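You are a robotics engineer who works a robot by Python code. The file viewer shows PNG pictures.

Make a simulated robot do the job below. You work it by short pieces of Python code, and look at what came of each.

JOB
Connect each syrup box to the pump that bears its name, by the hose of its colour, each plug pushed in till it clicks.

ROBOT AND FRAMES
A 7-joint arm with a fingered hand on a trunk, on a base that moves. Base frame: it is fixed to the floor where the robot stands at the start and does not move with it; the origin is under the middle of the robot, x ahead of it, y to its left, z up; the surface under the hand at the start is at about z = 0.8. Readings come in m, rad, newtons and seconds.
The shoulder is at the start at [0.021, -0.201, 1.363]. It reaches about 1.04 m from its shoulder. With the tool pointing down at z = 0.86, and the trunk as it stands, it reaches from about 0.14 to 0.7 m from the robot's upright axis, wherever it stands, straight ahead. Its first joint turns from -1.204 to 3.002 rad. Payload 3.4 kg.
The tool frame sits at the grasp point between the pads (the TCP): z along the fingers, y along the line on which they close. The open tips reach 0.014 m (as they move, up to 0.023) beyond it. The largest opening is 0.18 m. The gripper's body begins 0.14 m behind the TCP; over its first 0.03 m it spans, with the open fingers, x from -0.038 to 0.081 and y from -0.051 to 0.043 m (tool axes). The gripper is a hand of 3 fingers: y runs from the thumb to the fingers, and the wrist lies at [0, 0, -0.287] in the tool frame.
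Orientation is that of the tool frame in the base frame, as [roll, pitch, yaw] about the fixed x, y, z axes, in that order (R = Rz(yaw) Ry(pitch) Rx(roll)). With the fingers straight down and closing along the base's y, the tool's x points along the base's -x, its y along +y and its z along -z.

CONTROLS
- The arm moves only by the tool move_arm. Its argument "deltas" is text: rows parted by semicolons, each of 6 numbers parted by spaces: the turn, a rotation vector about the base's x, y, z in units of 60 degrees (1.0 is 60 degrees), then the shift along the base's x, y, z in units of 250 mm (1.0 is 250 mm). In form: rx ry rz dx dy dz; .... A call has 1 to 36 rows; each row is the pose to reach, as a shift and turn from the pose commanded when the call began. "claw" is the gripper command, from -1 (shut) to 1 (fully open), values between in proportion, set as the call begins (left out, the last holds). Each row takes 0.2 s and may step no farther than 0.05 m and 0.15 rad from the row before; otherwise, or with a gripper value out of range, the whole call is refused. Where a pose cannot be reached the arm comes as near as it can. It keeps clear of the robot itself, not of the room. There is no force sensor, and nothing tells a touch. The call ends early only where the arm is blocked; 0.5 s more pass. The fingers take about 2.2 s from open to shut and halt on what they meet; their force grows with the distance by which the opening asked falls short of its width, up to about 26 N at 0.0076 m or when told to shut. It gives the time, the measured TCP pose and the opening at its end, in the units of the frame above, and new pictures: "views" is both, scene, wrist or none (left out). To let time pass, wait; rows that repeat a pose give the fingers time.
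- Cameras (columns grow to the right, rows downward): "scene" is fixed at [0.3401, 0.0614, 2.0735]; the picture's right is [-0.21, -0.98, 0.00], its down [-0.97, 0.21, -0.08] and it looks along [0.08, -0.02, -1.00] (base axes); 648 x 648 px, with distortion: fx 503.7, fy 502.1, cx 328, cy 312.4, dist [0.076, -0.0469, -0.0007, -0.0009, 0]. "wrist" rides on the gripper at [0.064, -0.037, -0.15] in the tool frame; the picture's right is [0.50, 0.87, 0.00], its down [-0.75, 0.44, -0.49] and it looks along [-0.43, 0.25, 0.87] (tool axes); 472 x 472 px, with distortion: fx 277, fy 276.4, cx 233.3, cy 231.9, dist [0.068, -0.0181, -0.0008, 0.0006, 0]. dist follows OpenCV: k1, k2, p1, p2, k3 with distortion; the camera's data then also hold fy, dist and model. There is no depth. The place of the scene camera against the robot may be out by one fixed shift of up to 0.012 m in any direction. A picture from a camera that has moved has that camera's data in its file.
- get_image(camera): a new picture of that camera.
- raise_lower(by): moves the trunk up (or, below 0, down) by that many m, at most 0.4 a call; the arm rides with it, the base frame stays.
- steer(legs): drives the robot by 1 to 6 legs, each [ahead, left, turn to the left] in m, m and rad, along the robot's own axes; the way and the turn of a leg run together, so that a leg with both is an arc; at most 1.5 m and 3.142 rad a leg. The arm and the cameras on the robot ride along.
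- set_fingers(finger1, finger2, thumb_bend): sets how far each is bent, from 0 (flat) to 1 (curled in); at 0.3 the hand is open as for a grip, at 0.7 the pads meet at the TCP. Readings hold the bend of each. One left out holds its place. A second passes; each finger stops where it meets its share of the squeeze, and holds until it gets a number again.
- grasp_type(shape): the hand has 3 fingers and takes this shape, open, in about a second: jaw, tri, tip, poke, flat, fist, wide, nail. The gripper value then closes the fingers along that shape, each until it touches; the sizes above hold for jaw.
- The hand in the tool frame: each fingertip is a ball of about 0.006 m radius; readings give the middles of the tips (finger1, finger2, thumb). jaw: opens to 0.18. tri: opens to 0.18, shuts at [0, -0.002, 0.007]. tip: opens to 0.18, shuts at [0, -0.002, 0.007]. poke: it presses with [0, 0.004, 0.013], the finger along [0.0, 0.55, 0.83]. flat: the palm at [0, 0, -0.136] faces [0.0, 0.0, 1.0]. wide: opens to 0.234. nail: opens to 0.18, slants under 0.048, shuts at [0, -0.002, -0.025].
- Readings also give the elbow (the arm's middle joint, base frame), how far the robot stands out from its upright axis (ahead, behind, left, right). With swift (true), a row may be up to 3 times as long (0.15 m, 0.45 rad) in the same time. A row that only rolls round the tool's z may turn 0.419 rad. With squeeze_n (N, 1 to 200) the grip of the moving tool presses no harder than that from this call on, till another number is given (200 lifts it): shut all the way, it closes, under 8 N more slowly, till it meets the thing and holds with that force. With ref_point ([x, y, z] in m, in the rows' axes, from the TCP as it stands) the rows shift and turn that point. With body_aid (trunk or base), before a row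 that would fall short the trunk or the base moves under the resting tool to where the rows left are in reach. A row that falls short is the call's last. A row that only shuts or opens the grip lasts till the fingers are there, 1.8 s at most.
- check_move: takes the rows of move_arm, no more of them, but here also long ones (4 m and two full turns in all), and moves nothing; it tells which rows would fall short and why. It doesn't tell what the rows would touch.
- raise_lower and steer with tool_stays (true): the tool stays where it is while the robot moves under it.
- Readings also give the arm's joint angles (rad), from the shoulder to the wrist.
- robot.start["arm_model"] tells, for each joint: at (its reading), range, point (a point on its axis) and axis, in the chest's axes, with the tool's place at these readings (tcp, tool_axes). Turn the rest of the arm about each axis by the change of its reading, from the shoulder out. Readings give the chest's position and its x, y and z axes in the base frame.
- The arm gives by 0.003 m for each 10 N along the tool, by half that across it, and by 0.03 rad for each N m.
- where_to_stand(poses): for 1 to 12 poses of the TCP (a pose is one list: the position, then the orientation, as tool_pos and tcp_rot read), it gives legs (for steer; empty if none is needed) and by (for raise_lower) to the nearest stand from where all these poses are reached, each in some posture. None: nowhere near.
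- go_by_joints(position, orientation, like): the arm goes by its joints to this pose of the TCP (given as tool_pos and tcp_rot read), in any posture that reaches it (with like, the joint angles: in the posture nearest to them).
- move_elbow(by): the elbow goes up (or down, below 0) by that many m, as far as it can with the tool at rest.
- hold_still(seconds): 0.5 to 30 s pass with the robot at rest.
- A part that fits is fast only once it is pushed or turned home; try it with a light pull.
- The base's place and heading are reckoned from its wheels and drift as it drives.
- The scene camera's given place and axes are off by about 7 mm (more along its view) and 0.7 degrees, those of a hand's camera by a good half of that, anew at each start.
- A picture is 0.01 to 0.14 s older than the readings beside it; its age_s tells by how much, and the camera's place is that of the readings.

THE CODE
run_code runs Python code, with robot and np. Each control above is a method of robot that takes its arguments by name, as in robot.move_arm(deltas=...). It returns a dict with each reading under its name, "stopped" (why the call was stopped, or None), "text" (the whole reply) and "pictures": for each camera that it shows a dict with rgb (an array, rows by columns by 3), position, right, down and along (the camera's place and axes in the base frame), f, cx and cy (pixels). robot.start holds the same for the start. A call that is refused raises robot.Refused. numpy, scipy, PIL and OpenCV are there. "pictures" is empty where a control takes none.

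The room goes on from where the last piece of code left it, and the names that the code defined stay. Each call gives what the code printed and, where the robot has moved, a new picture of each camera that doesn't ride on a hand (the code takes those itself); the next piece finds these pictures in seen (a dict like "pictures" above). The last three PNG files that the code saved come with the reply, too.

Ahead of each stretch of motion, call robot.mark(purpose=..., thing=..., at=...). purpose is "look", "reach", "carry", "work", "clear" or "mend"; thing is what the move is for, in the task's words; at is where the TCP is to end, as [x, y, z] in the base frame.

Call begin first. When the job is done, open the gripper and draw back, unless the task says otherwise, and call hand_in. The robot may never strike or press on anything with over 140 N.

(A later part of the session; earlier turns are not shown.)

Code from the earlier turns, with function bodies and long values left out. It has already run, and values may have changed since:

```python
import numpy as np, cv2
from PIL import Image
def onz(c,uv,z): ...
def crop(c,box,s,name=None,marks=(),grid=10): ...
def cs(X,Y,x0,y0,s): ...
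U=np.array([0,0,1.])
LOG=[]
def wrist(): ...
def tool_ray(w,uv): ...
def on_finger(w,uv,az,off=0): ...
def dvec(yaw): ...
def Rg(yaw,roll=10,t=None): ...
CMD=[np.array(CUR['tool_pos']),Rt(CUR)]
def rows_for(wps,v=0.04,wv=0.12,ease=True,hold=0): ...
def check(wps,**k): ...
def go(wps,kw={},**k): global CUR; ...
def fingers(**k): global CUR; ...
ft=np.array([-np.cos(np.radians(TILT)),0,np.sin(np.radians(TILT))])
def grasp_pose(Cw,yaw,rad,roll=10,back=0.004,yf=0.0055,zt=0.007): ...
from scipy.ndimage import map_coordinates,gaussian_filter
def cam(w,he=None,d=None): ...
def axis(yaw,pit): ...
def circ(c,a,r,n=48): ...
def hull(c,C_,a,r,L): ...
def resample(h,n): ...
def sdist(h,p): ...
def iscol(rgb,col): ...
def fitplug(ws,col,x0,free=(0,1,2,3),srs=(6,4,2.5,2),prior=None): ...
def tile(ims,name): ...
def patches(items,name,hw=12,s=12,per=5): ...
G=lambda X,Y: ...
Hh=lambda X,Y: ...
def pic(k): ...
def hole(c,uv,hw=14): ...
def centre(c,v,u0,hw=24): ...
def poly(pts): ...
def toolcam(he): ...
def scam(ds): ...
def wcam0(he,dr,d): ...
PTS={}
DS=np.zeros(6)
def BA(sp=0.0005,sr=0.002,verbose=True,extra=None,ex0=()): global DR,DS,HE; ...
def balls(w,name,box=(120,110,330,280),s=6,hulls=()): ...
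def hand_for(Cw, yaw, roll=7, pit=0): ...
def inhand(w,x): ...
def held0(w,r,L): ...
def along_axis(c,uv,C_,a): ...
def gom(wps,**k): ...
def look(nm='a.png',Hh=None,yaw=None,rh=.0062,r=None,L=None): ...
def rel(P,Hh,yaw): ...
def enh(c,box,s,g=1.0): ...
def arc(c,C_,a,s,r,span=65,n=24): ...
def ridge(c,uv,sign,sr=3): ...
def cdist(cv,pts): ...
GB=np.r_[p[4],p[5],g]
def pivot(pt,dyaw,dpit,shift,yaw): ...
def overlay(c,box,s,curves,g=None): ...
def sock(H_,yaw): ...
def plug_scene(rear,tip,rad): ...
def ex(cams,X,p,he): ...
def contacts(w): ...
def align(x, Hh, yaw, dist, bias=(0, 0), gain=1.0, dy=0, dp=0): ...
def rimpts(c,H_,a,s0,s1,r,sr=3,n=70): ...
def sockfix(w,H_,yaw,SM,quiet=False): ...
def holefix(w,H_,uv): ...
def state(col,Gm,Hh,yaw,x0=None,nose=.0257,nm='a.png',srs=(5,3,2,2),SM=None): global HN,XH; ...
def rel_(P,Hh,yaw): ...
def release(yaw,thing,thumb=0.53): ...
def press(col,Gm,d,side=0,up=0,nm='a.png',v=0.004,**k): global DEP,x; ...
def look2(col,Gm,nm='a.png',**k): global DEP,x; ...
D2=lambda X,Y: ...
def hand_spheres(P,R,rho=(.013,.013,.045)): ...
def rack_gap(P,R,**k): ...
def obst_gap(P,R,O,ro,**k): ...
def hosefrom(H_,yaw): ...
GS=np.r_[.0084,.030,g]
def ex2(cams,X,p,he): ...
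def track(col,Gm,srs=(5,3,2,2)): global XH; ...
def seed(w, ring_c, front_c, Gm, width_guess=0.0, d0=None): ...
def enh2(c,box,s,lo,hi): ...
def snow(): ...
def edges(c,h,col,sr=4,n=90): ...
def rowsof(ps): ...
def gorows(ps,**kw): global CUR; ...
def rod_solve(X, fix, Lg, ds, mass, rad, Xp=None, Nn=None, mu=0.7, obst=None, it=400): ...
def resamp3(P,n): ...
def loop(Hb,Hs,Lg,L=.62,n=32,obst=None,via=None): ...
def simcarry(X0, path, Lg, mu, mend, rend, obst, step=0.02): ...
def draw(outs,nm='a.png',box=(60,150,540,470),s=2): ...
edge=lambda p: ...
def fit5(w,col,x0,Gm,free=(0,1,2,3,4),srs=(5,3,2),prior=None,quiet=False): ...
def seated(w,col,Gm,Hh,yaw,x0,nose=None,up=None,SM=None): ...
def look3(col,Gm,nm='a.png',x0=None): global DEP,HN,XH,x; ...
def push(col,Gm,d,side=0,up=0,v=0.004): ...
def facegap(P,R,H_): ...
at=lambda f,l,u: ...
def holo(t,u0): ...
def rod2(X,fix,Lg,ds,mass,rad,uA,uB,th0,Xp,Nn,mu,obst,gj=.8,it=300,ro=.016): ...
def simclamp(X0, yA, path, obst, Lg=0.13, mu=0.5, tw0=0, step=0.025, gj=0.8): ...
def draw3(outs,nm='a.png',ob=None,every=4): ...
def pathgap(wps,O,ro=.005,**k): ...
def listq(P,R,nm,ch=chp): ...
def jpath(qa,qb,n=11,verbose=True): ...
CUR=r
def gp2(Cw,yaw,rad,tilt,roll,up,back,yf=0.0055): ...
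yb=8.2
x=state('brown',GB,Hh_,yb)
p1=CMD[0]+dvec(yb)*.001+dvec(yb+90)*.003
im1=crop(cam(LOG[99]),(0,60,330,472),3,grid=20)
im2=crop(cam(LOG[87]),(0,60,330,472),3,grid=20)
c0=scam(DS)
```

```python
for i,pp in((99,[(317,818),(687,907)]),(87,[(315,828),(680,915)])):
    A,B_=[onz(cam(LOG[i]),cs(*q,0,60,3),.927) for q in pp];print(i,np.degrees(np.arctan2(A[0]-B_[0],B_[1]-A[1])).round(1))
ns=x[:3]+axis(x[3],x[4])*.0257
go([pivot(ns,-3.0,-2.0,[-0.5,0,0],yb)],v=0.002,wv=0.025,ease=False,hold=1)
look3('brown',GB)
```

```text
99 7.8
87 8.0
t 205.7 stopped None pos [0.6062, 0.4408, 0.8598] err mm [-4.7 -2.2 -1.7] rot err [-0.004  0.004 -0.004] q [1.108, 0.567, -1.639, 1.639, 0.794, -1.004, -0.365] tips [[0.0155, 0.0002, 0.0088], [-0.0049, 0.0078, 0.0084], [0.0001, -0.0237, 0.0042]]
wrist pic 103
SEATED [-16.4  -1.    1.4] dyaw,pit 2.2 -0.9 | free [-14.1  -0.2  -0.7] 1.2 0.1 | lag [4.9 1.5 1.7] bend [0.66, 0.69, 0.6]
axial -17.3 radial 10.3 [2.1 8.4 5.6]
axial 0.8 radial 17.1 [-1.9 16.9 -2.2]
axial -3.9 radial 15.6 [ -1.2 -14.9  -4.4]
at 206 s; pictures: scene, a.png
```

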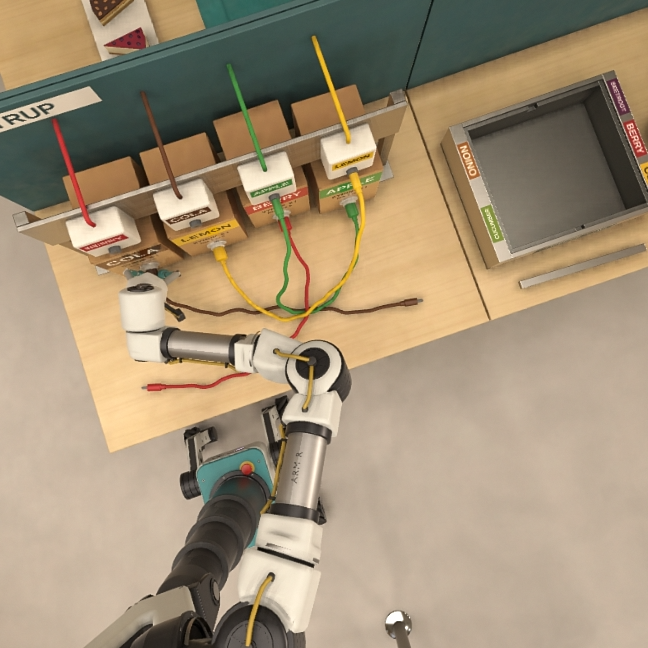

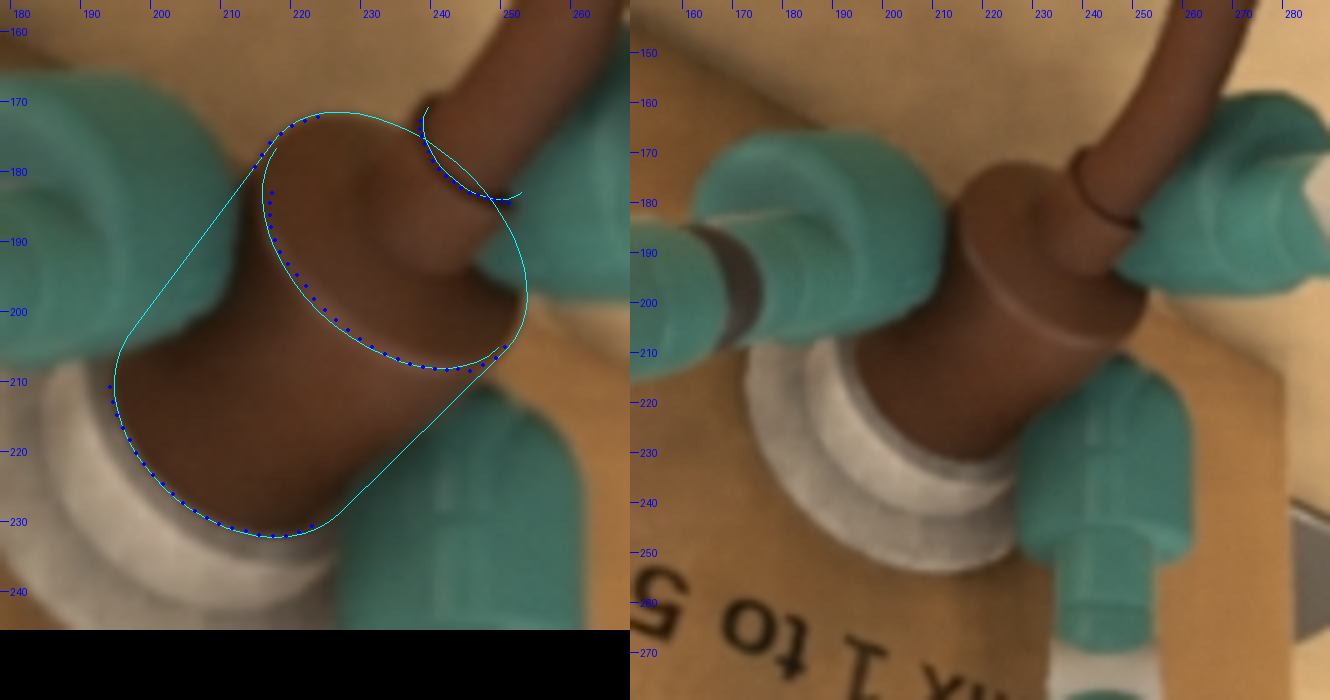

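```python
p0=CMD[0].copy();R_=CMD[1]
p1=p0+dvec(yb)*.0025
p2=p1-dvec(yb)*.0145-dvec(yb+90)*.002-U*.0012
gorows([(p1,R_),(p1,R_),(p1,R_),((p1+p2)/2,R_),(p2,R_)])
look3('brown',GB)
sc=snow();crop(sc,(120,280,460,420),4,'b.png',grid=20);crop(sc,(130,365,200,405),16,'c.png')
```

```text
t 207.1 stopped None pos [0.6043, 0.4397, 0.859] err mm [ 5.   0.4 -1.3] bend [0.67, 0.68, 0.6] tips [[0.0144, 0.0014, 0.0083], [-0.007, 0.009, 0.0087], [0.0001, -0.0237, 0.0042]]
wrist pic 104
SEATED [-16.   -0.7   2.1] dyaw,pit 1.6 -2.5 | free [-13.2   0.2  -0.2] 0.6 -1.6 | lag [-5.   0.3  1.3] bend [0.67, 0.68, 0.6]
axial -18.6 radial 11.1 [2.2 9.  6. ]
axial 0.1 radial 18.3 [-2.5 18.1 -1.9]
axial -5.8 radial 15.6 [ -0.6 -15.1  -3.8]
at 207 s; pictures: scene, a.png, b.png, c.png
```

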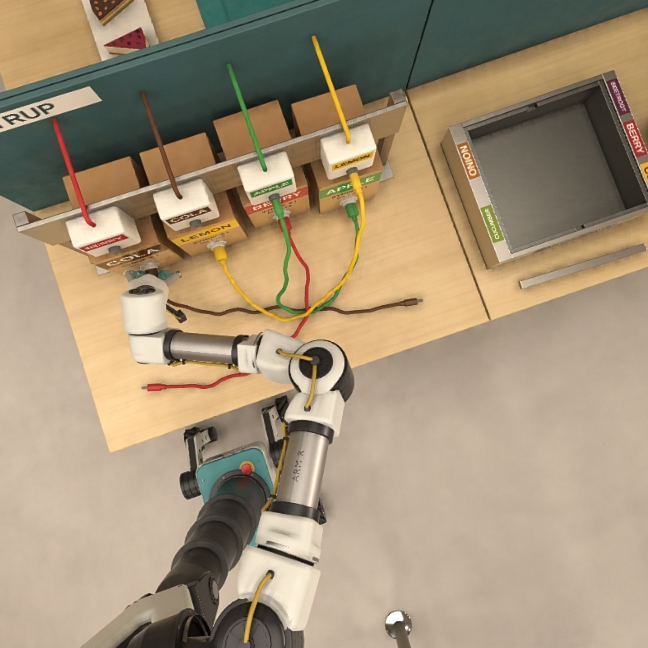

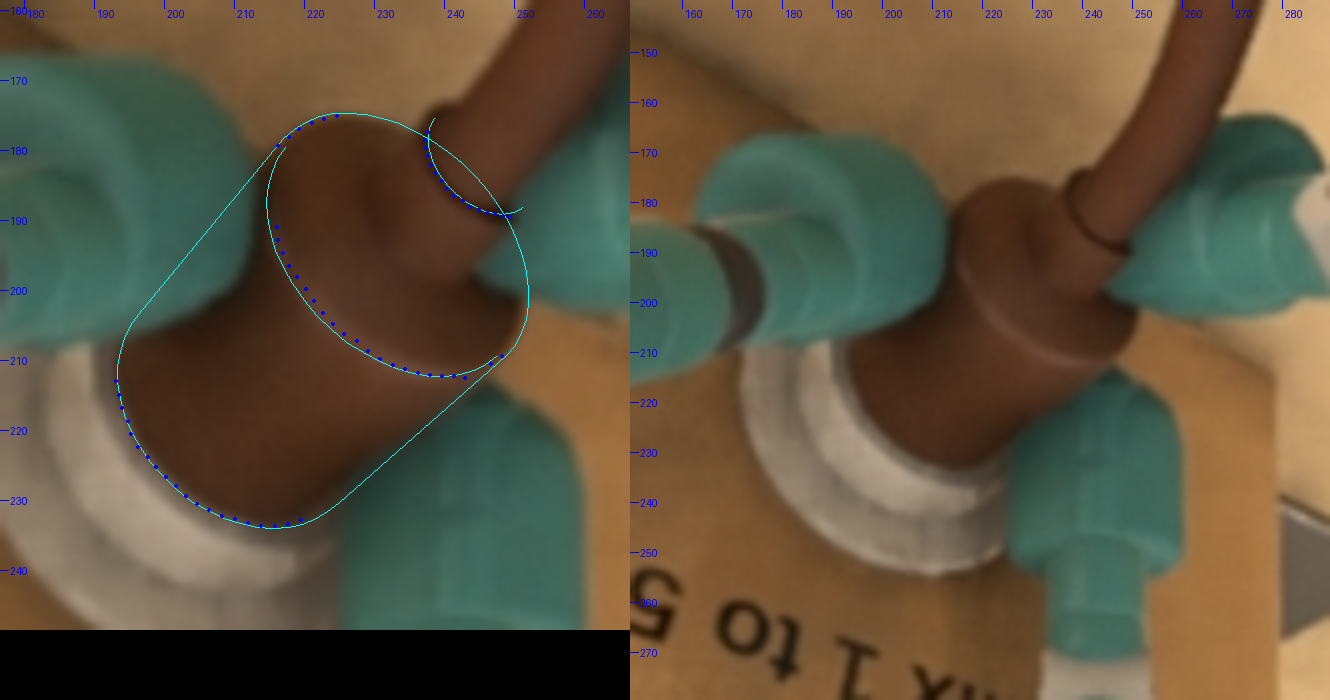

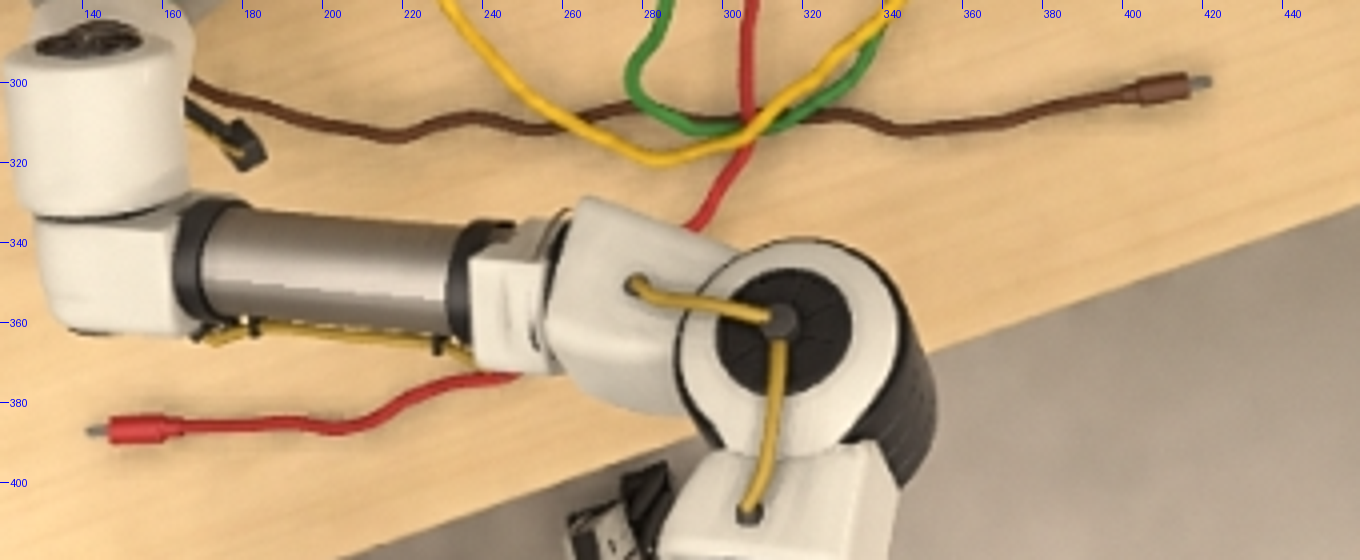

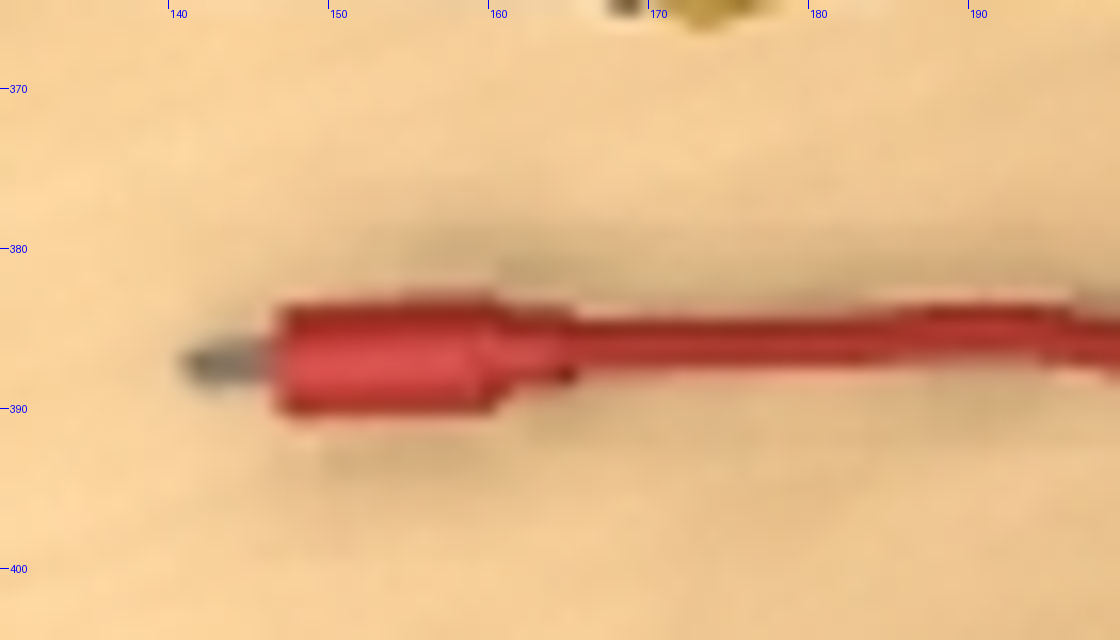

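```python
a_,b_,ywr=plug_scene(cs(575,347,130,365,16),cs(180,365,130,365,16),.0084);Cr=b_-dvec(ywr)*.0305;print('red',ywr,Cr)
Pg,Rgr=gp2(Cr,ywr,.0084,27,3,.0065,.0105,yf=.0068)
P0,R0=CMD
ret=[(P0+dvec(98.2)*0.005-dvec(8.2)*0.004+U*0.004,R0),(P0+dvec(98.2)*0.012-dvec(8.2)*0.033+U*0.04,R0)]
wps=ret+[(np.array([0.46,0.475,0.915]),Rg(48,5)),(Pg+U*0.04,Rgr)]
d_,n_=rows_for(wps+[(Pg,Rgr)],v=.038,wv=.14);t_=robot.check_move(deltas=d_)['text'];print(t_)
assert 'every row is in reach' in t_
robot.mark(purpose='clear',thing='brown hose plug in COLA box',at=[float(v) for v in ret[1][0]])
fingers(finger1=0.675,finger2=0.675,thumb_bend=0.55)
robot.mark(purpose='reach',thing='red hose, small plug',at=[float(v) for v in Pg])
go(wps,v=.038,wv=.14)
w=wrist()
x,im=fit5(w,'red',[*Cr,np.radians(ywr),0],GS,free=(0,1,3),srs=(7,5,3,2))
x2,im2=fit5(w,'red',x,GS,free=(0,1,3,4),srs=(3,2))
tile([im,im2],'a.png')
sc=snow();crop(sc,(80,150,440,350),4,'b.png',grid=20)
```

```text
red 80.74731036067774 [0.3515 0.4919 0.8096]
every row is in reach
fingertips at the last pose, as now bent (base frame): [[0.339, 0.474, 0.803], [0.335, 0.495, 0.812], [0.366, 0.481, 0.81]]
t 208.5 None pos [0.5981, 0.4382, 0.861] bend [0.67, 0.67, 0.55] w 0.0288 tips [[0.0115, 0.0072, 0.0075], [-0.0067, 0.0101, 0.009], [-0.0003, -0.0351, 0.005]]
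t 211.6 stopped None pos [0.3403, 0.482, 0.8555] err mm [-2.  -0.8 -0.6] rot err [ 0.004  0.004 -0.001] q [1.143, 0.782, -1.908, 2.18, 0.819, -0.796, -1.23] tips [[0.0115, 0.0072, 0.0075], [0.0004, 0.0099, 0.0098], [-0.0001, -0.0397, 0.0069]]
wrist pic 105
C [0.3492 0.4908 0.8096] yaw,pitch [80.6  0. ] n 75 11 16 rms 0.32 in hand [ 0.0118 -0.01    0.045 ] [-0.8894 -0.0009  0.4572]
C [0.3492 0.4908 0.8096] yaw,pitch [80.7 -0.1] n 75 11 16 rms 0.32 in hand [ 0.0118 -0.01    0.045 ] [-0.8883 -0.0006  0.4593]
at 212 s; pictures: scene, a.png, b.png
```

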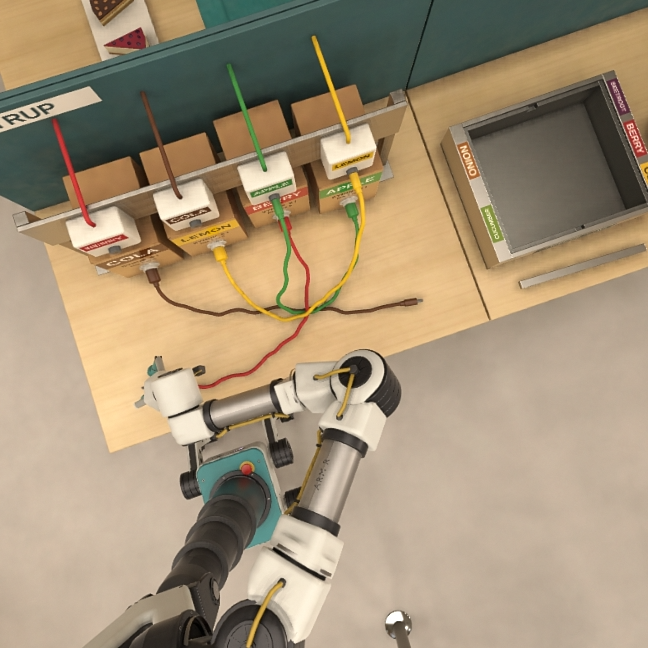

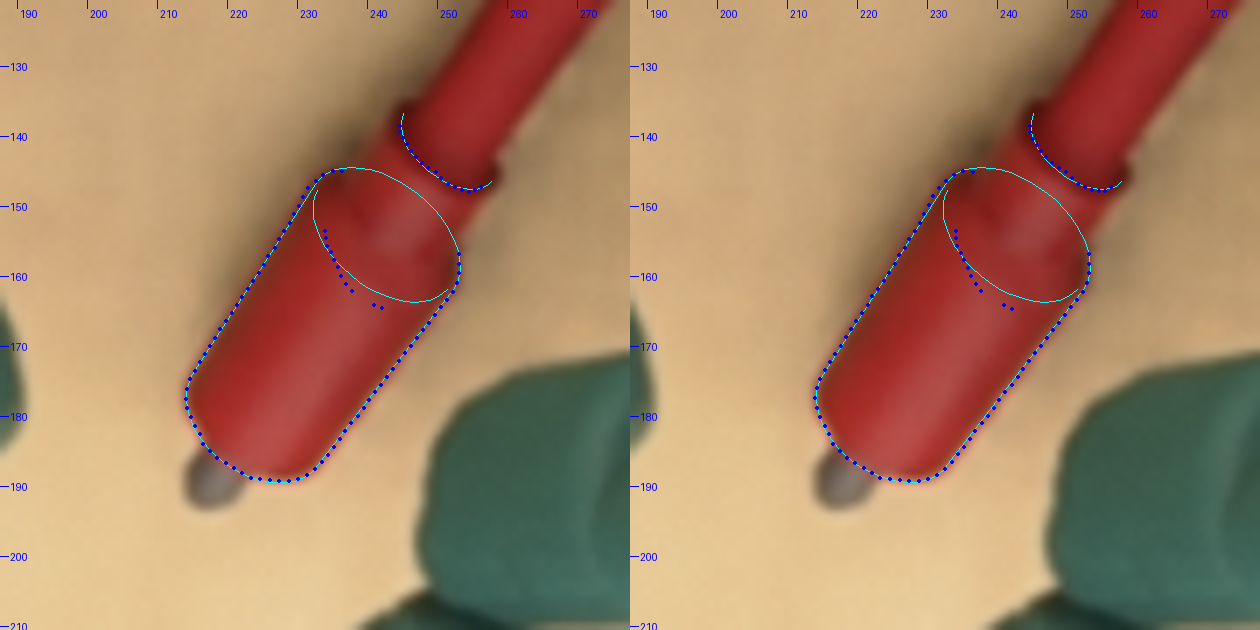

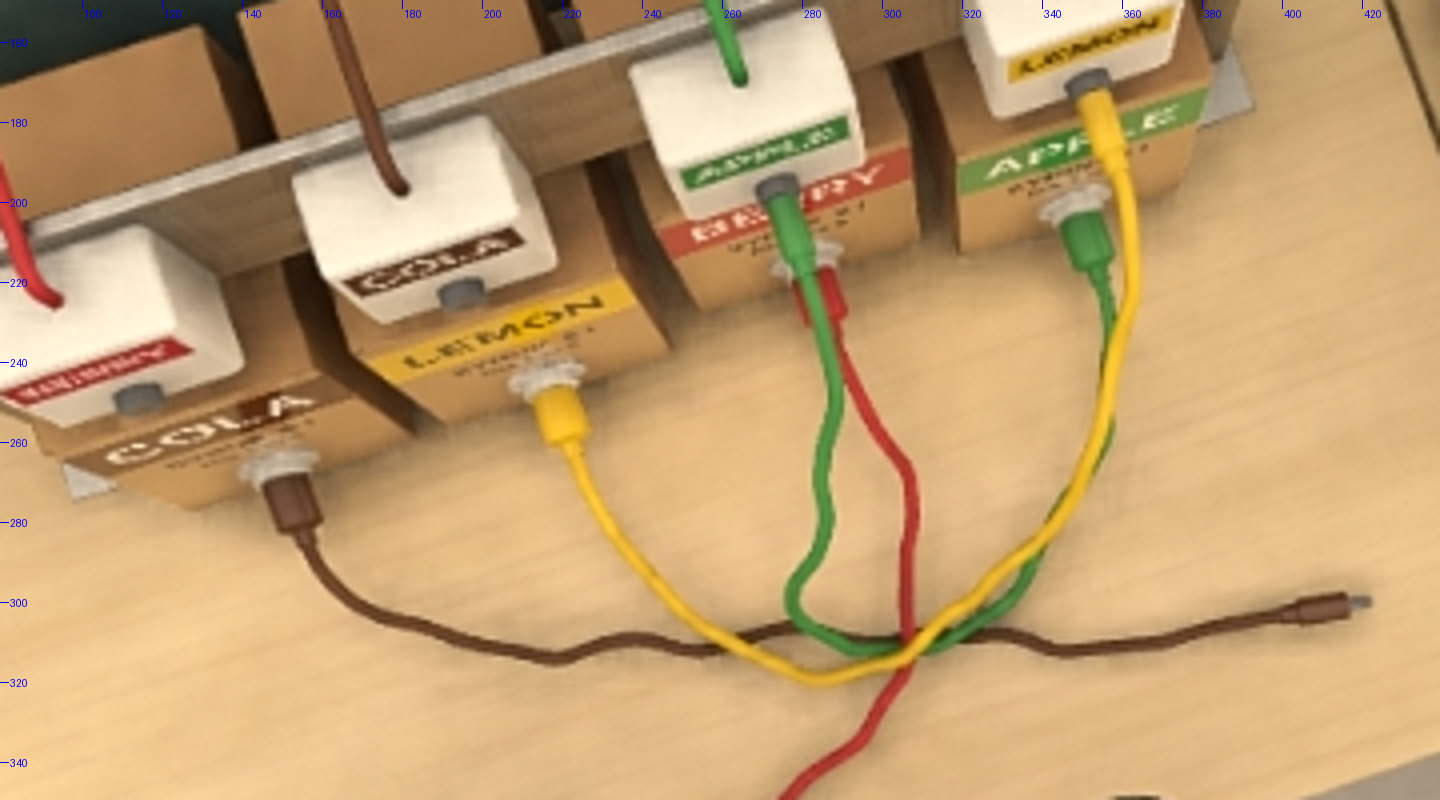

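```python
crop(cam(LOG[105]),(120,110,350,340),4,'a.png');print(CUR['bend'],CUR['fingertips'],CUR['shape'])
```

```text
[0.67, 0.7, 0.55] [[0.0115, 0.0072, 0.0075], [0.0004, 0.0099, 0.0098], [-0.0001, -0.0397, 0.0069]] fingers
at 212 s; pictures: a.png
```

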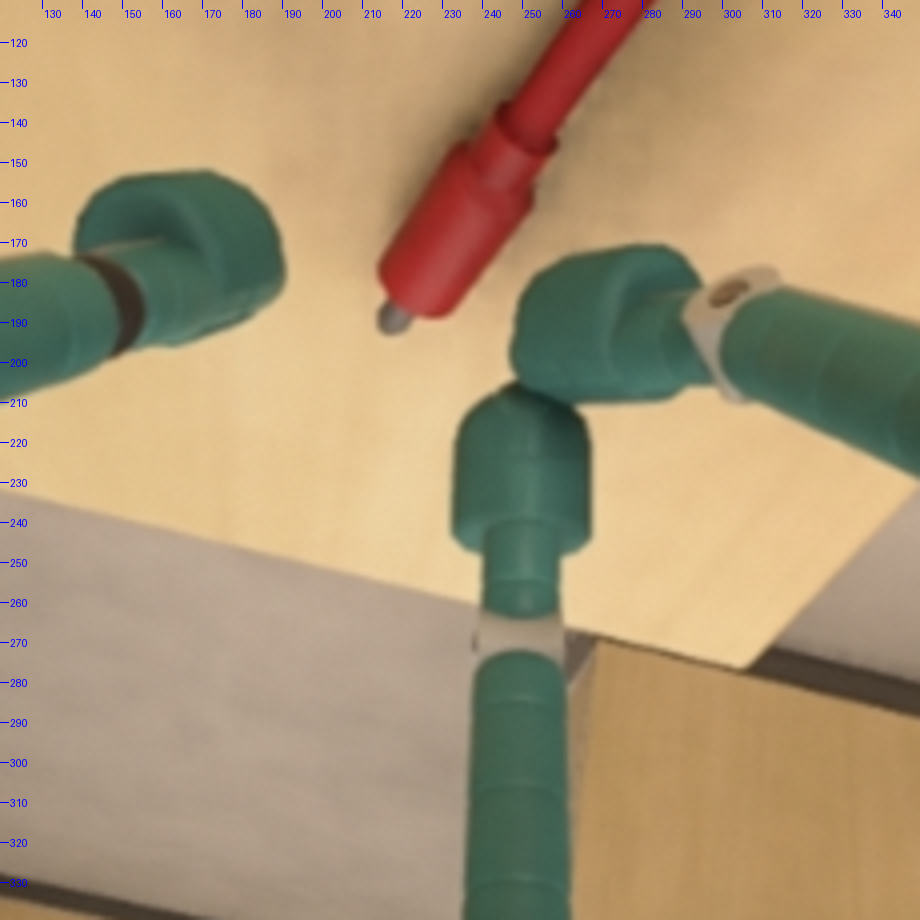

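```python
fingers(finger1=0.68,finger2=0.675,thumb_bend=0.575)
w=wrist();crop(cam(w),(120,110,350,340),4,'a.png')
```

```text
t 212.4 None pos [0.3403, 0.4821, 0.8555] bend [0.68, 0.67, 0.57] w 0.0278 tips [[0.0097, 0.006, 0.0072], [-0.0107, 0.0061, 0.0072], [0.0003, -0.0371, 0.0071]]
wrist pic 106
at 212 s; pictures: scene, a.png
```

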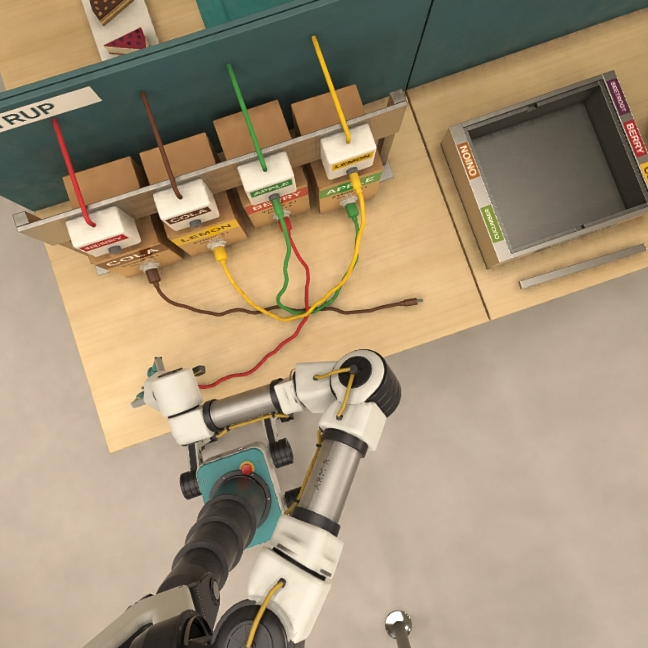

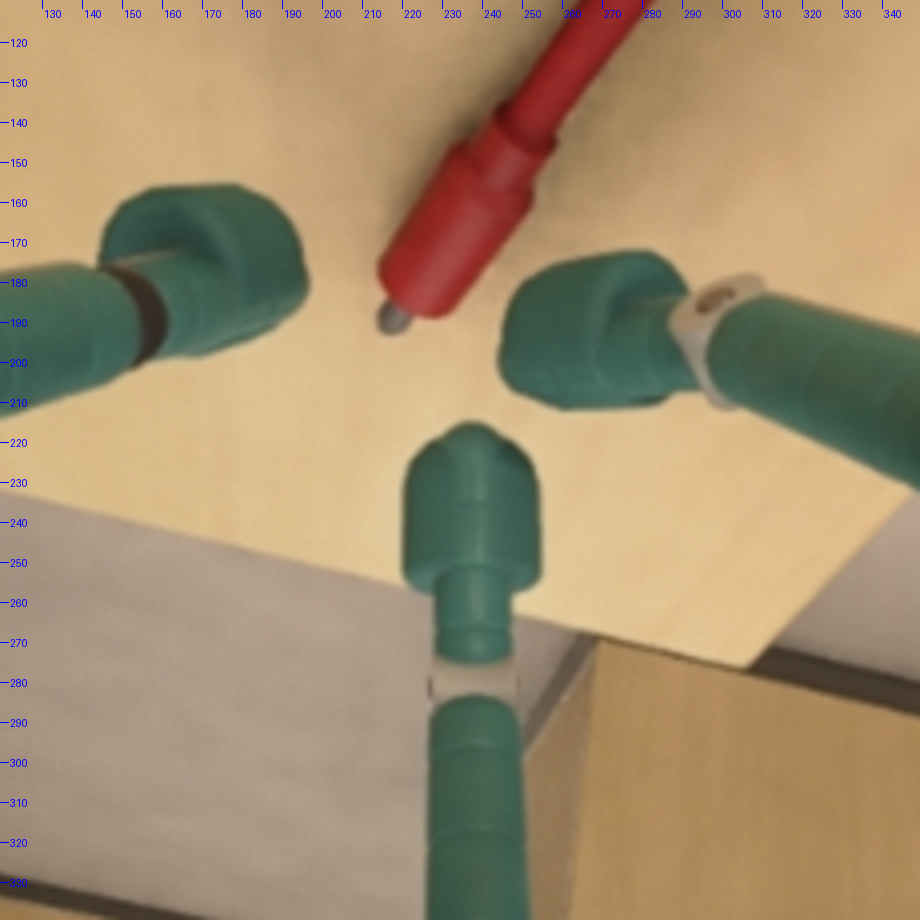

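```python
Cr=x[:3].copy();ywr=80.6
Pg,Rgr=gp2(Cr,ywr,.0084,27,3,.006,.0105,yf=.0048)
gom([(Pg,Rgr)],v=0.016)
w=wrist()
x,im=fit5(w,'red',[*Cr,np.radians(ywr),0],GS,free=(0,1,3),srs=(5,3,2,2));XH=inhand(w,x);contacts(w)
for t in w['tips']: print(rel(w['P']+w['R']@t,x[:3],ywr))
print('TCP',rel(w['P'],x[:3],ywr))
im.save('a.png')
```

```text
t 214.0 stopped None pos [0.339, 0.4827, 0.8162] err mm [-1. -0. -0.] rot err [0.004 0.004 0.   ] q [1.072, 0.752, -1.92, 2.101, 0.757, -0.75, -1.234] tips [[0.0084, 0.0048, 0.0063], [-0.0107, 0.0061, 0.0072], [0.0003, -0.0371, 0.0071]]
wrist pic 107
C [0.3512 0.489  0.8096] yaw,pitch [80.9  0. ] n 72 16 16 rms 0.57 in hand [-0.0045 -0.0113  0.009 ] [-0.8892  0.0045  0.4574]
axial -12.7 radial 16.6 [ 1.7 16.2  3.1]
axial 4.7 radial 18.0 [-2.  17.4 -4. ]
axial -5.3 radial 25.8 [  0.1 -25.7   0.5]
[-12.8  16.3  -2.6]
[ 4.6 17.1  5.4]
[ -5.2 -25.7  -2. ]
TCP [-8.2 11.   6.6]
at 214 s; pictures: scene, a.png
```

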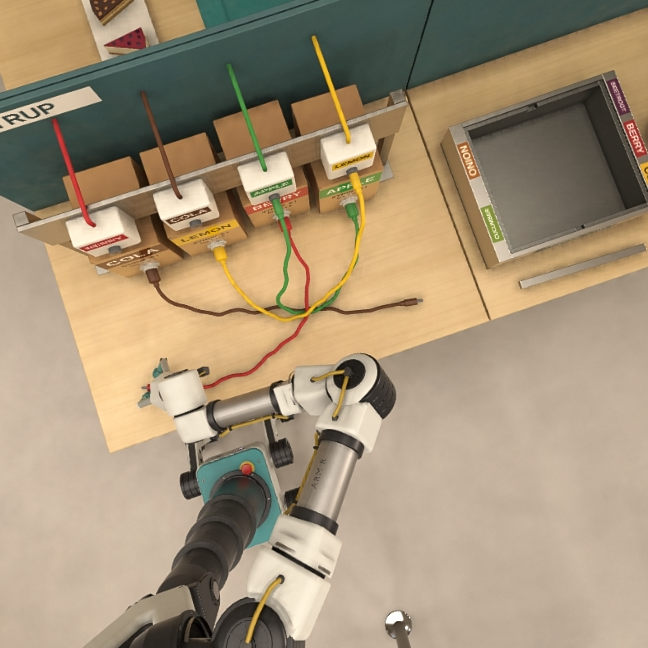

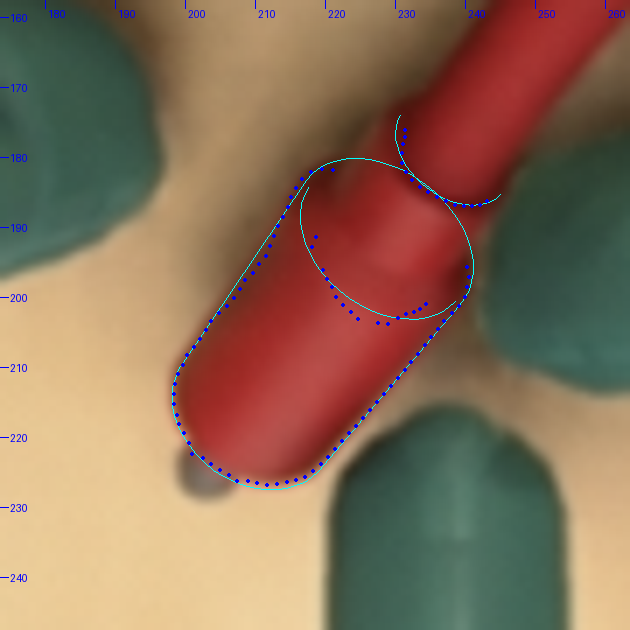

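```python
fingers(finger1=0.70,finger2=0.70,thumb_bend=0.8)
def bestfit(w,col,Gm,x0,yaw,dys=(0,-7,-14,7),lats=(0,.003,.006),free=(0,1,2,3,4)):
    best=None;c=cam(w);g=c['rgb'].astype(float).sum(2);g=gaussian_filter(g,.7)-gaussian_filter(g,2.2)
    for dy in dys:
        for la in lats:
            z=x0.copy();z[:3]+=dvec(yaw+90)*la;z[3]+=np.radians(dy)
            try: xx,im=fit5(w,col,z,Gm,free=free,srs=(5,3,2,1.5),quiet=True)
            except Exception: continue
            a=axis(xx[3],xx[4]);uv=arc(c,xx[:3],a,*Gm[4:6],n=16);s=max(-map_coordinates(g,[uv[:,1],uv[:,0]],order=1).mean(),.5)*len(edges(c,hull(c,xx[:3],a,*Gm[:2]),col,1.2))
            if best is None or s>best[0]: best=(s,xx,im)
    xx=best[1];print('C',xx[:3],np.degrees(xx[3:]).round(1),'in hand',*inhand(w,xx),'depth',round(np.linalg.norm(xx[:3]-c['position']),4));return xx,best[2]
w=wrist();x,im=bestfit(w,'red',GS,x,ywr);XH=inhand(w,x);contacts(w)
xt,im2=fit5(w,'red',[*x[:2],.8096,x[3],0],GS,free=(0,1,3),srs=(5,3,2));print(np.linalg.norm(xt[:3]-cam(w)['position']))
tile([im,crop(cam(w),(150,125,300,275),4)],'a.png')
```

```text
t 215.3 None pos [0.3388, 0.4843, 0.8179] bend [0.69, 0.69, 0.63] w 0.0103 tips [[0.0063, 0.0071, 0.0093], [-0.0067, 0.0058, 0.0083], [-0.0005, -0.0172, 0.0036]]
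wrist pic 108
C [0.3467 0.4907 0.8115] [72.2 -3.7] in hand [-0.0039 -0.0072  0.0088] [-0.8518 -0.1501  0.502 ] depth 0.1789
axial -10.6 radial 14.0 [ 1.2 12.7  5.8]
axial 0.1 radial 13.3 [-2.6 13.  -0.6]
axial -4.0 radial 11.1 [ -0.  -10.6  -3.2]
C [0.3465 0.4933 0.8096] yaw,pitch [70.7  0. ] n 35 7 11 rms 0.73 in hand [-0.0053 -0.0066  0.0117] [-0.8798 -0.1723  0.4431]
0.18209491138769587
at 215 s; pictures: scene, a.png
```

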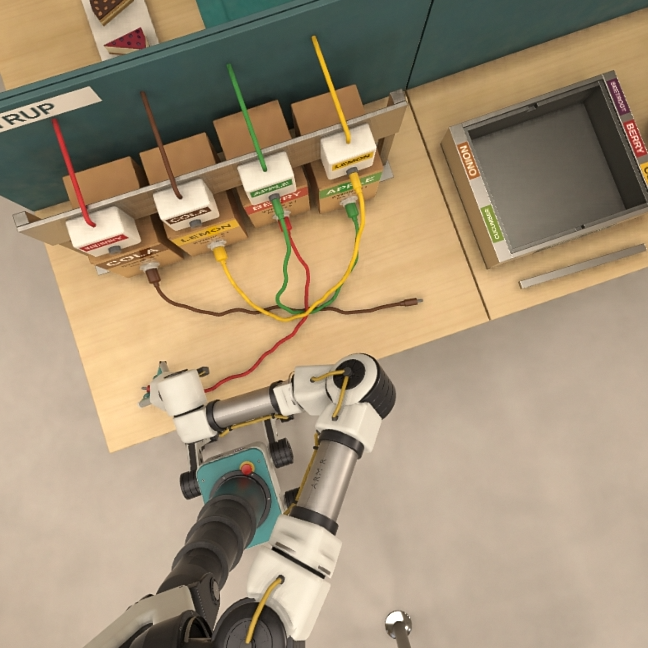

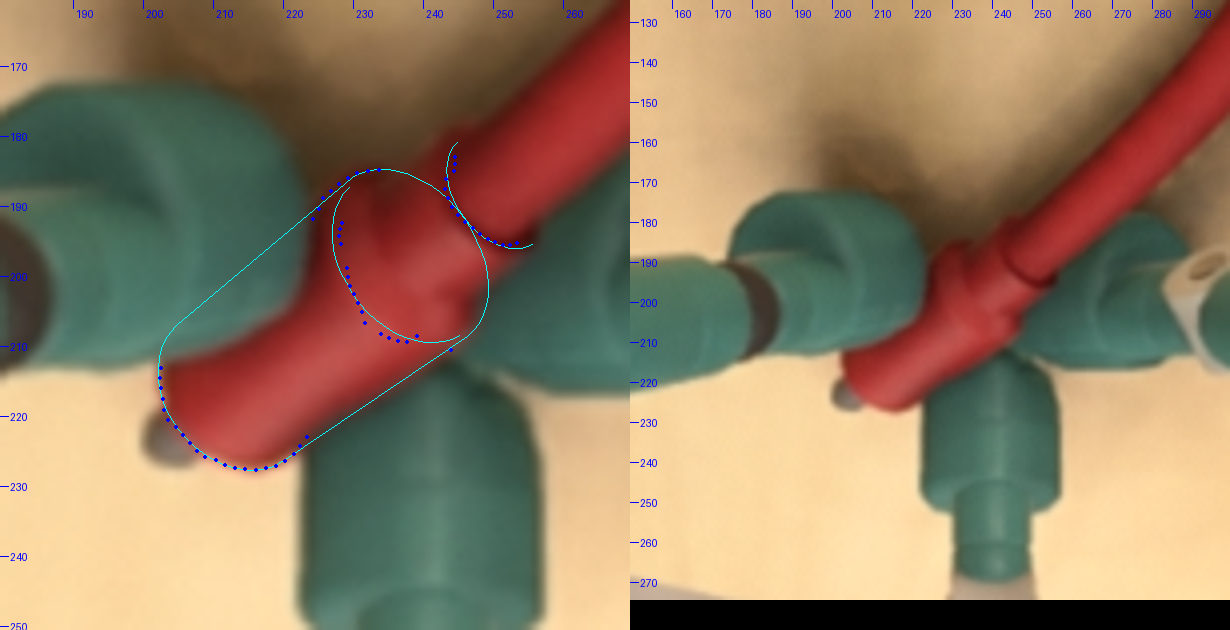

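```python
ims=[crop(cam(LOG[i]),(180,160,280,245),5) for i in (41,45,46,75,94,108)]
W=Image.new('RGB',(1500,850))
for k,im in enumerate(ims): W.paste(im,((k%3)*500,(k//3)*425))
W.save('a.png')
for i,col in((41,'green'),(45,'green'),(46,'green')):
    w_=LOG[i];c0=w_['P']+w_['R']@np.array([-.002,-.011,.007]);a=w_['R']@ft;yw_=np.degrees(np.arctan2(a[1],a[0]))
    xx,_=bestfit(w_,col,GS,np.array([*c0,np.radians(yw_),0]),yw_);print(i,w_['P'],w_['tips'].tolist())
```

```text
C [0.6158 0.1867 0.8083] [31.9 -3. ] in hand [-0.0009 -0.0099  0.0085] [-0.8636 -0.0069  0.504 ] depth 0.177
41 [0.6071 0.1918 0.8166] [[0.0082, 0.004, 0.0073], [-0.0073, 0.0039, 0.0064], [-0.0003, -0.0216, 0.0049]]
C [0.6105 0.1915 0.8088] [ 9.6 -2.4] in hand [-0.0047 -0.007   0.0092] [-0.8397 -0.3174  0.4407] depth 0.1796
45 [0.6001 0.1931 0.8155] [[0.0032, 0.0064, 0.0072], [-0.0126, 0.0066, 0.009], [0.0001, -0.0176, 0.0046]]
C [0.6077 0.1879 0.8223] [21.4 -9.2] in hand [-0.0001 -0.0058  0.0066] [-0.8048 -0.1274  0.5797] depth 0.1758
46 [0.6025 0.191  0.8287] [[0.0073, 0.0078, 0.0076], [-0.0086, 0.0099, 0.0086], [0.0001, -0.015, 0.0027]]
at 215 s; pictures: a.png
```

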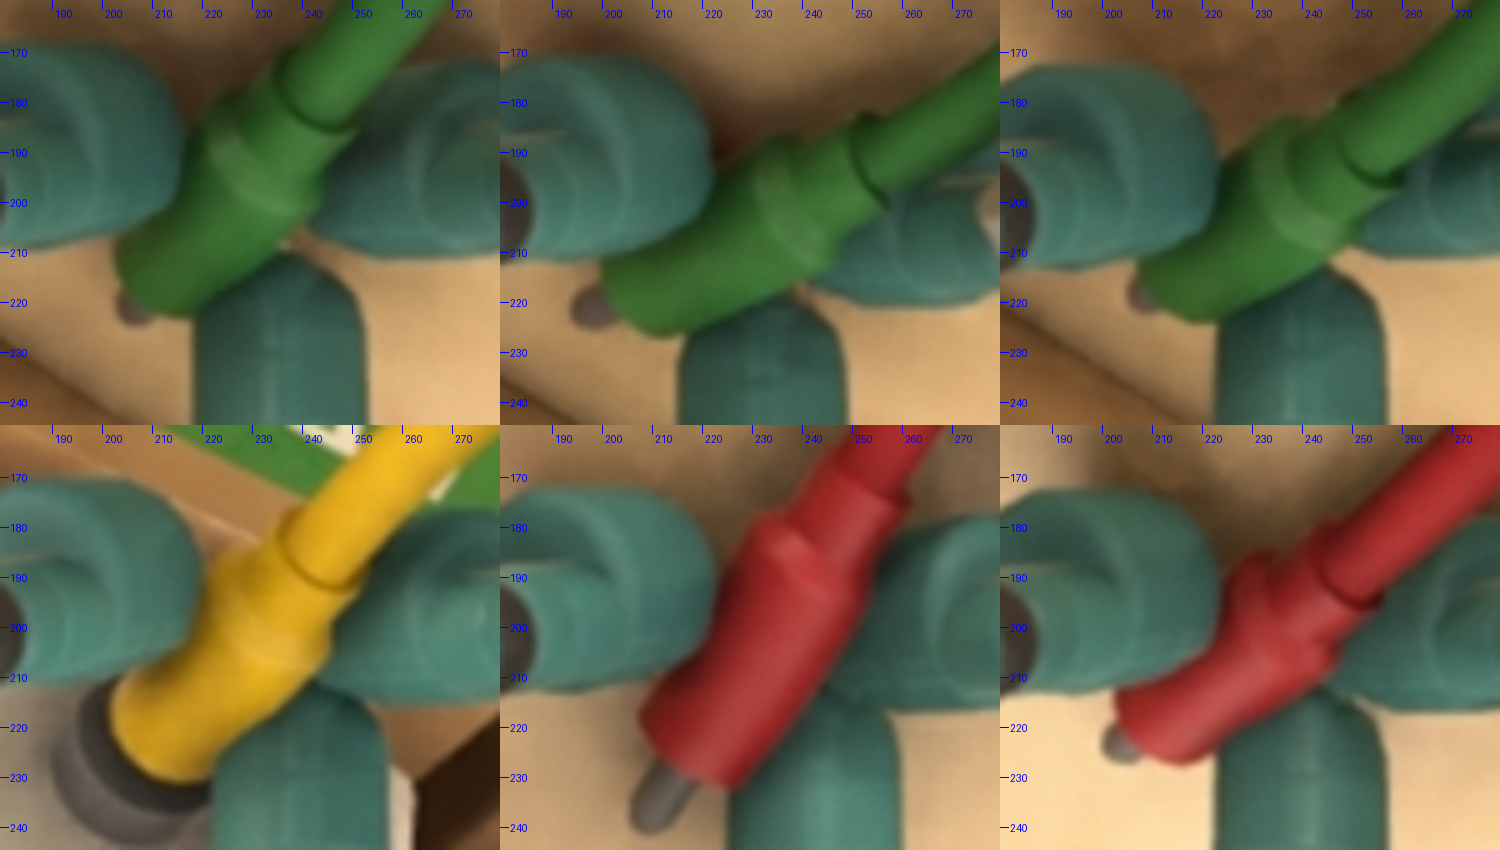

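```python
robot.mark(purpose='carry',thing='red hose, small plug to BERRY pump',at=[0.61,0.44,1.058])
go([(CMD[0]+np.array([0.008,0,0.04]),CMD[1])],v=0.012)
w=wrist();c0=w['P']+w['R']@XH[0];a=w['R']@XH[1];yw_=np.degrees(np.arctan2(a[1],a[0]))
x,im=bestfit(w,'red',GS,np.array([*c0,np.radians(yw_),np.arcsin(a[2])]),yw_,dys=(0,7,-7),lats=(0,-.003,.003));XH=inhand(w,x);contacts(w);print(CUR['bend'])
tile([im,crop(cam(w),(150,125,300,275),4)],'a.png')
```

```text
t 217.1 stopped None pos [0.3479, 0.482, 0.8557] err mm [-0.1 -0.7 -0.5] rot err [0.004 0.004 0.   ] q [1.162, 0.775, -1.918, 2.166, 0.84, -0.782, -1.239] tips [[0.0066, 0.0059, 0.0088], [-0.0065, 0.0061, 0.0077], [0.0002, -0.0189, 0.0038]]
wrist pic 109
C [0.3563 0.4873 0.849 ] [75.7 -4. ] in hand [-0.003  -0.0078  0.0086] [-0.8546 -0.0887  0.5116] depth 0.1782
axial -9.4 radial 13.9 [ 1.7 12.9  5. ]
axial 1.3 radial 14.3 [-2.4 14.  -1.5]
axial -4.2 radial 11.7 [ -0.4 -11.4  -2.6]
[0.68, 0.69, 0.63]
at 217 s; pictures: scene, a.png
```

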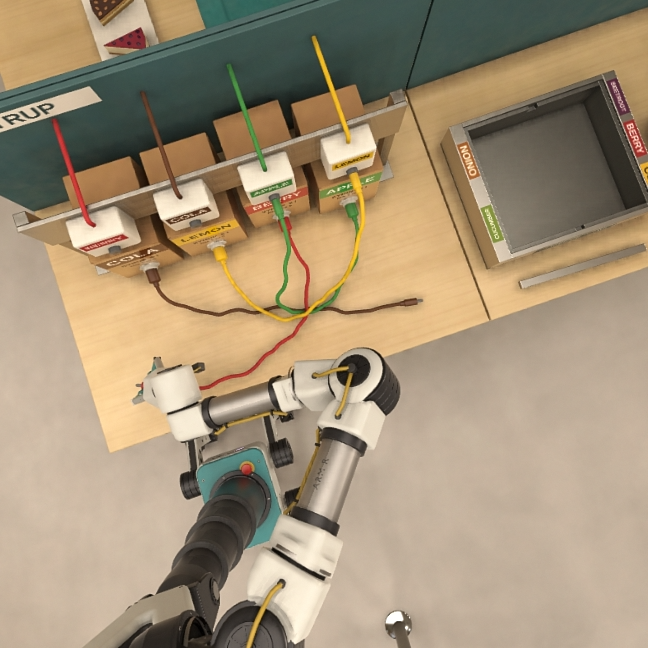

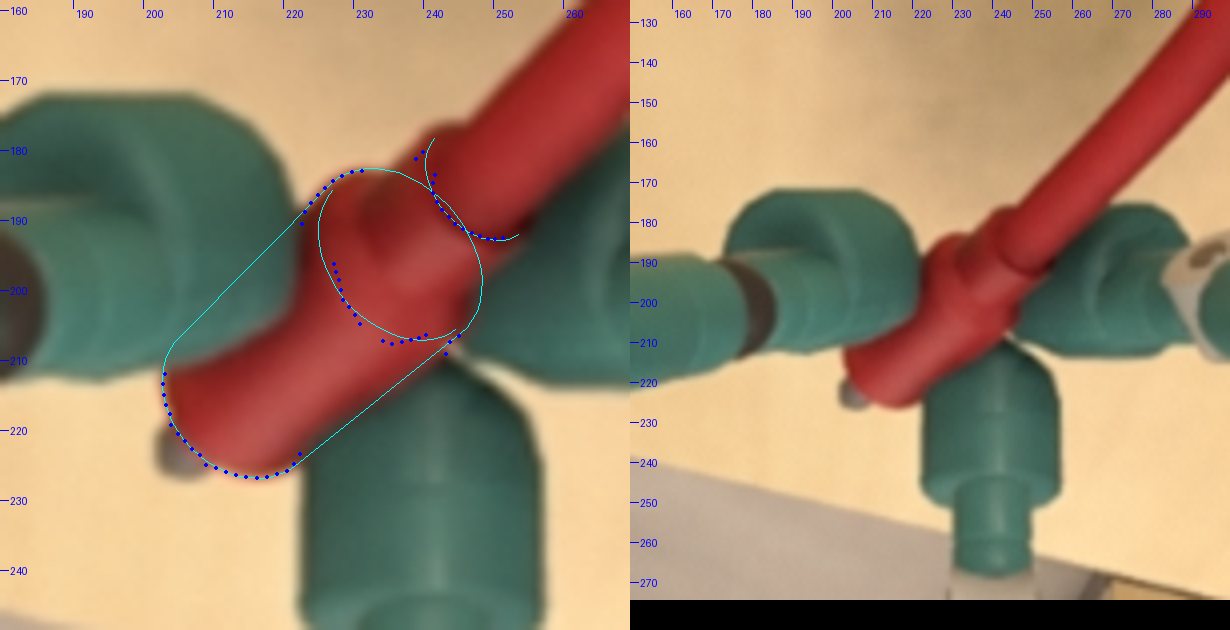

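```python
ch_,ah_=XH;Hh_=PTS['bePump'];yb=7.5
pre=Hh_-dvec(yb)*.046
wps=[hand_for([.40,.46,.93],58,roll=4),hand_for([.475,.43,1.01],28,roll=5),hand_for([.545,.425,1.046],10,roll=6),hand_for(pre,yb,roll=6)]
d_,n_=rows_for(wps+[hand_for(Hh_-dvec(yb)*.0,yb,roll=6)],v=.03,wv=.12);t_=robot.check_move(deltas=d_)['text'];print(t_)
assert 'every row is in reach' in t_
go(wps[:3],v=.03,wv=.12)
def track2(col,Gm):
    global XH
    w=wrist();c0=w['P']+w['R']@XH[0];a=w['R']@XH[1];yw_=np.degrees(np.arctan2(a[1],a[0]))
    x,im=bestfit(w,col,Gm,np.array([*c0,np.radians(yw_),np.arcsin(a[2])]),yw_,dys=(0,7,-7),lats=(0,-.003,.003));XH=inhand(w,x);contacts(w);print(CUR['bend']);return x,im
x,im=track2('red',GS)
tile([im,crop(cam(LOG[-1]),(150,125,300,275),4)],'a.png')
sc=snow();crop(sc,(80,150,440,380),4,'b.png',grid=20)
```

```text
every row is in reach
fingertips at the last pose, as now bent (base frame): [[0.622, 0.45, 1.047], [0.633, 0.451, 1.054], [0.631, 0.427, 1.052]]
t 220.2 stopped None pos [0.535, 0.4308, 1.0526] err mm [-1.3  0.7  0.1] rot err [-0.002  0.    -0.002] q [1.297, 0.775, -1.56, 2.208, 0.782, -1.321, -0.175] tips [[0.0046, 0.0092, 0.0081], [-0.0076, 0.0078, 0.0078], [-0.0001, -0.0156, 0.0043]]
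wrist pic 110
C [0.5445 0.4269 1.0467] [8.9 1.2] in hand [-0.0042 -0.0067  0.0088] [-0.8648 -0.1035  0.4913] depth 0.179
axial -9.6 radial 15.5 [ 0.5 15.   4. ]
axial 1.0 radial 14.9 [-2.6 14.6 -1.4]
axial -4.8 radial 9.6 [-0.1 -9.4 -2.1]
[0.69, 0.68, 0.63]
at 221 s; pictures: scene, a.png, b.png
```

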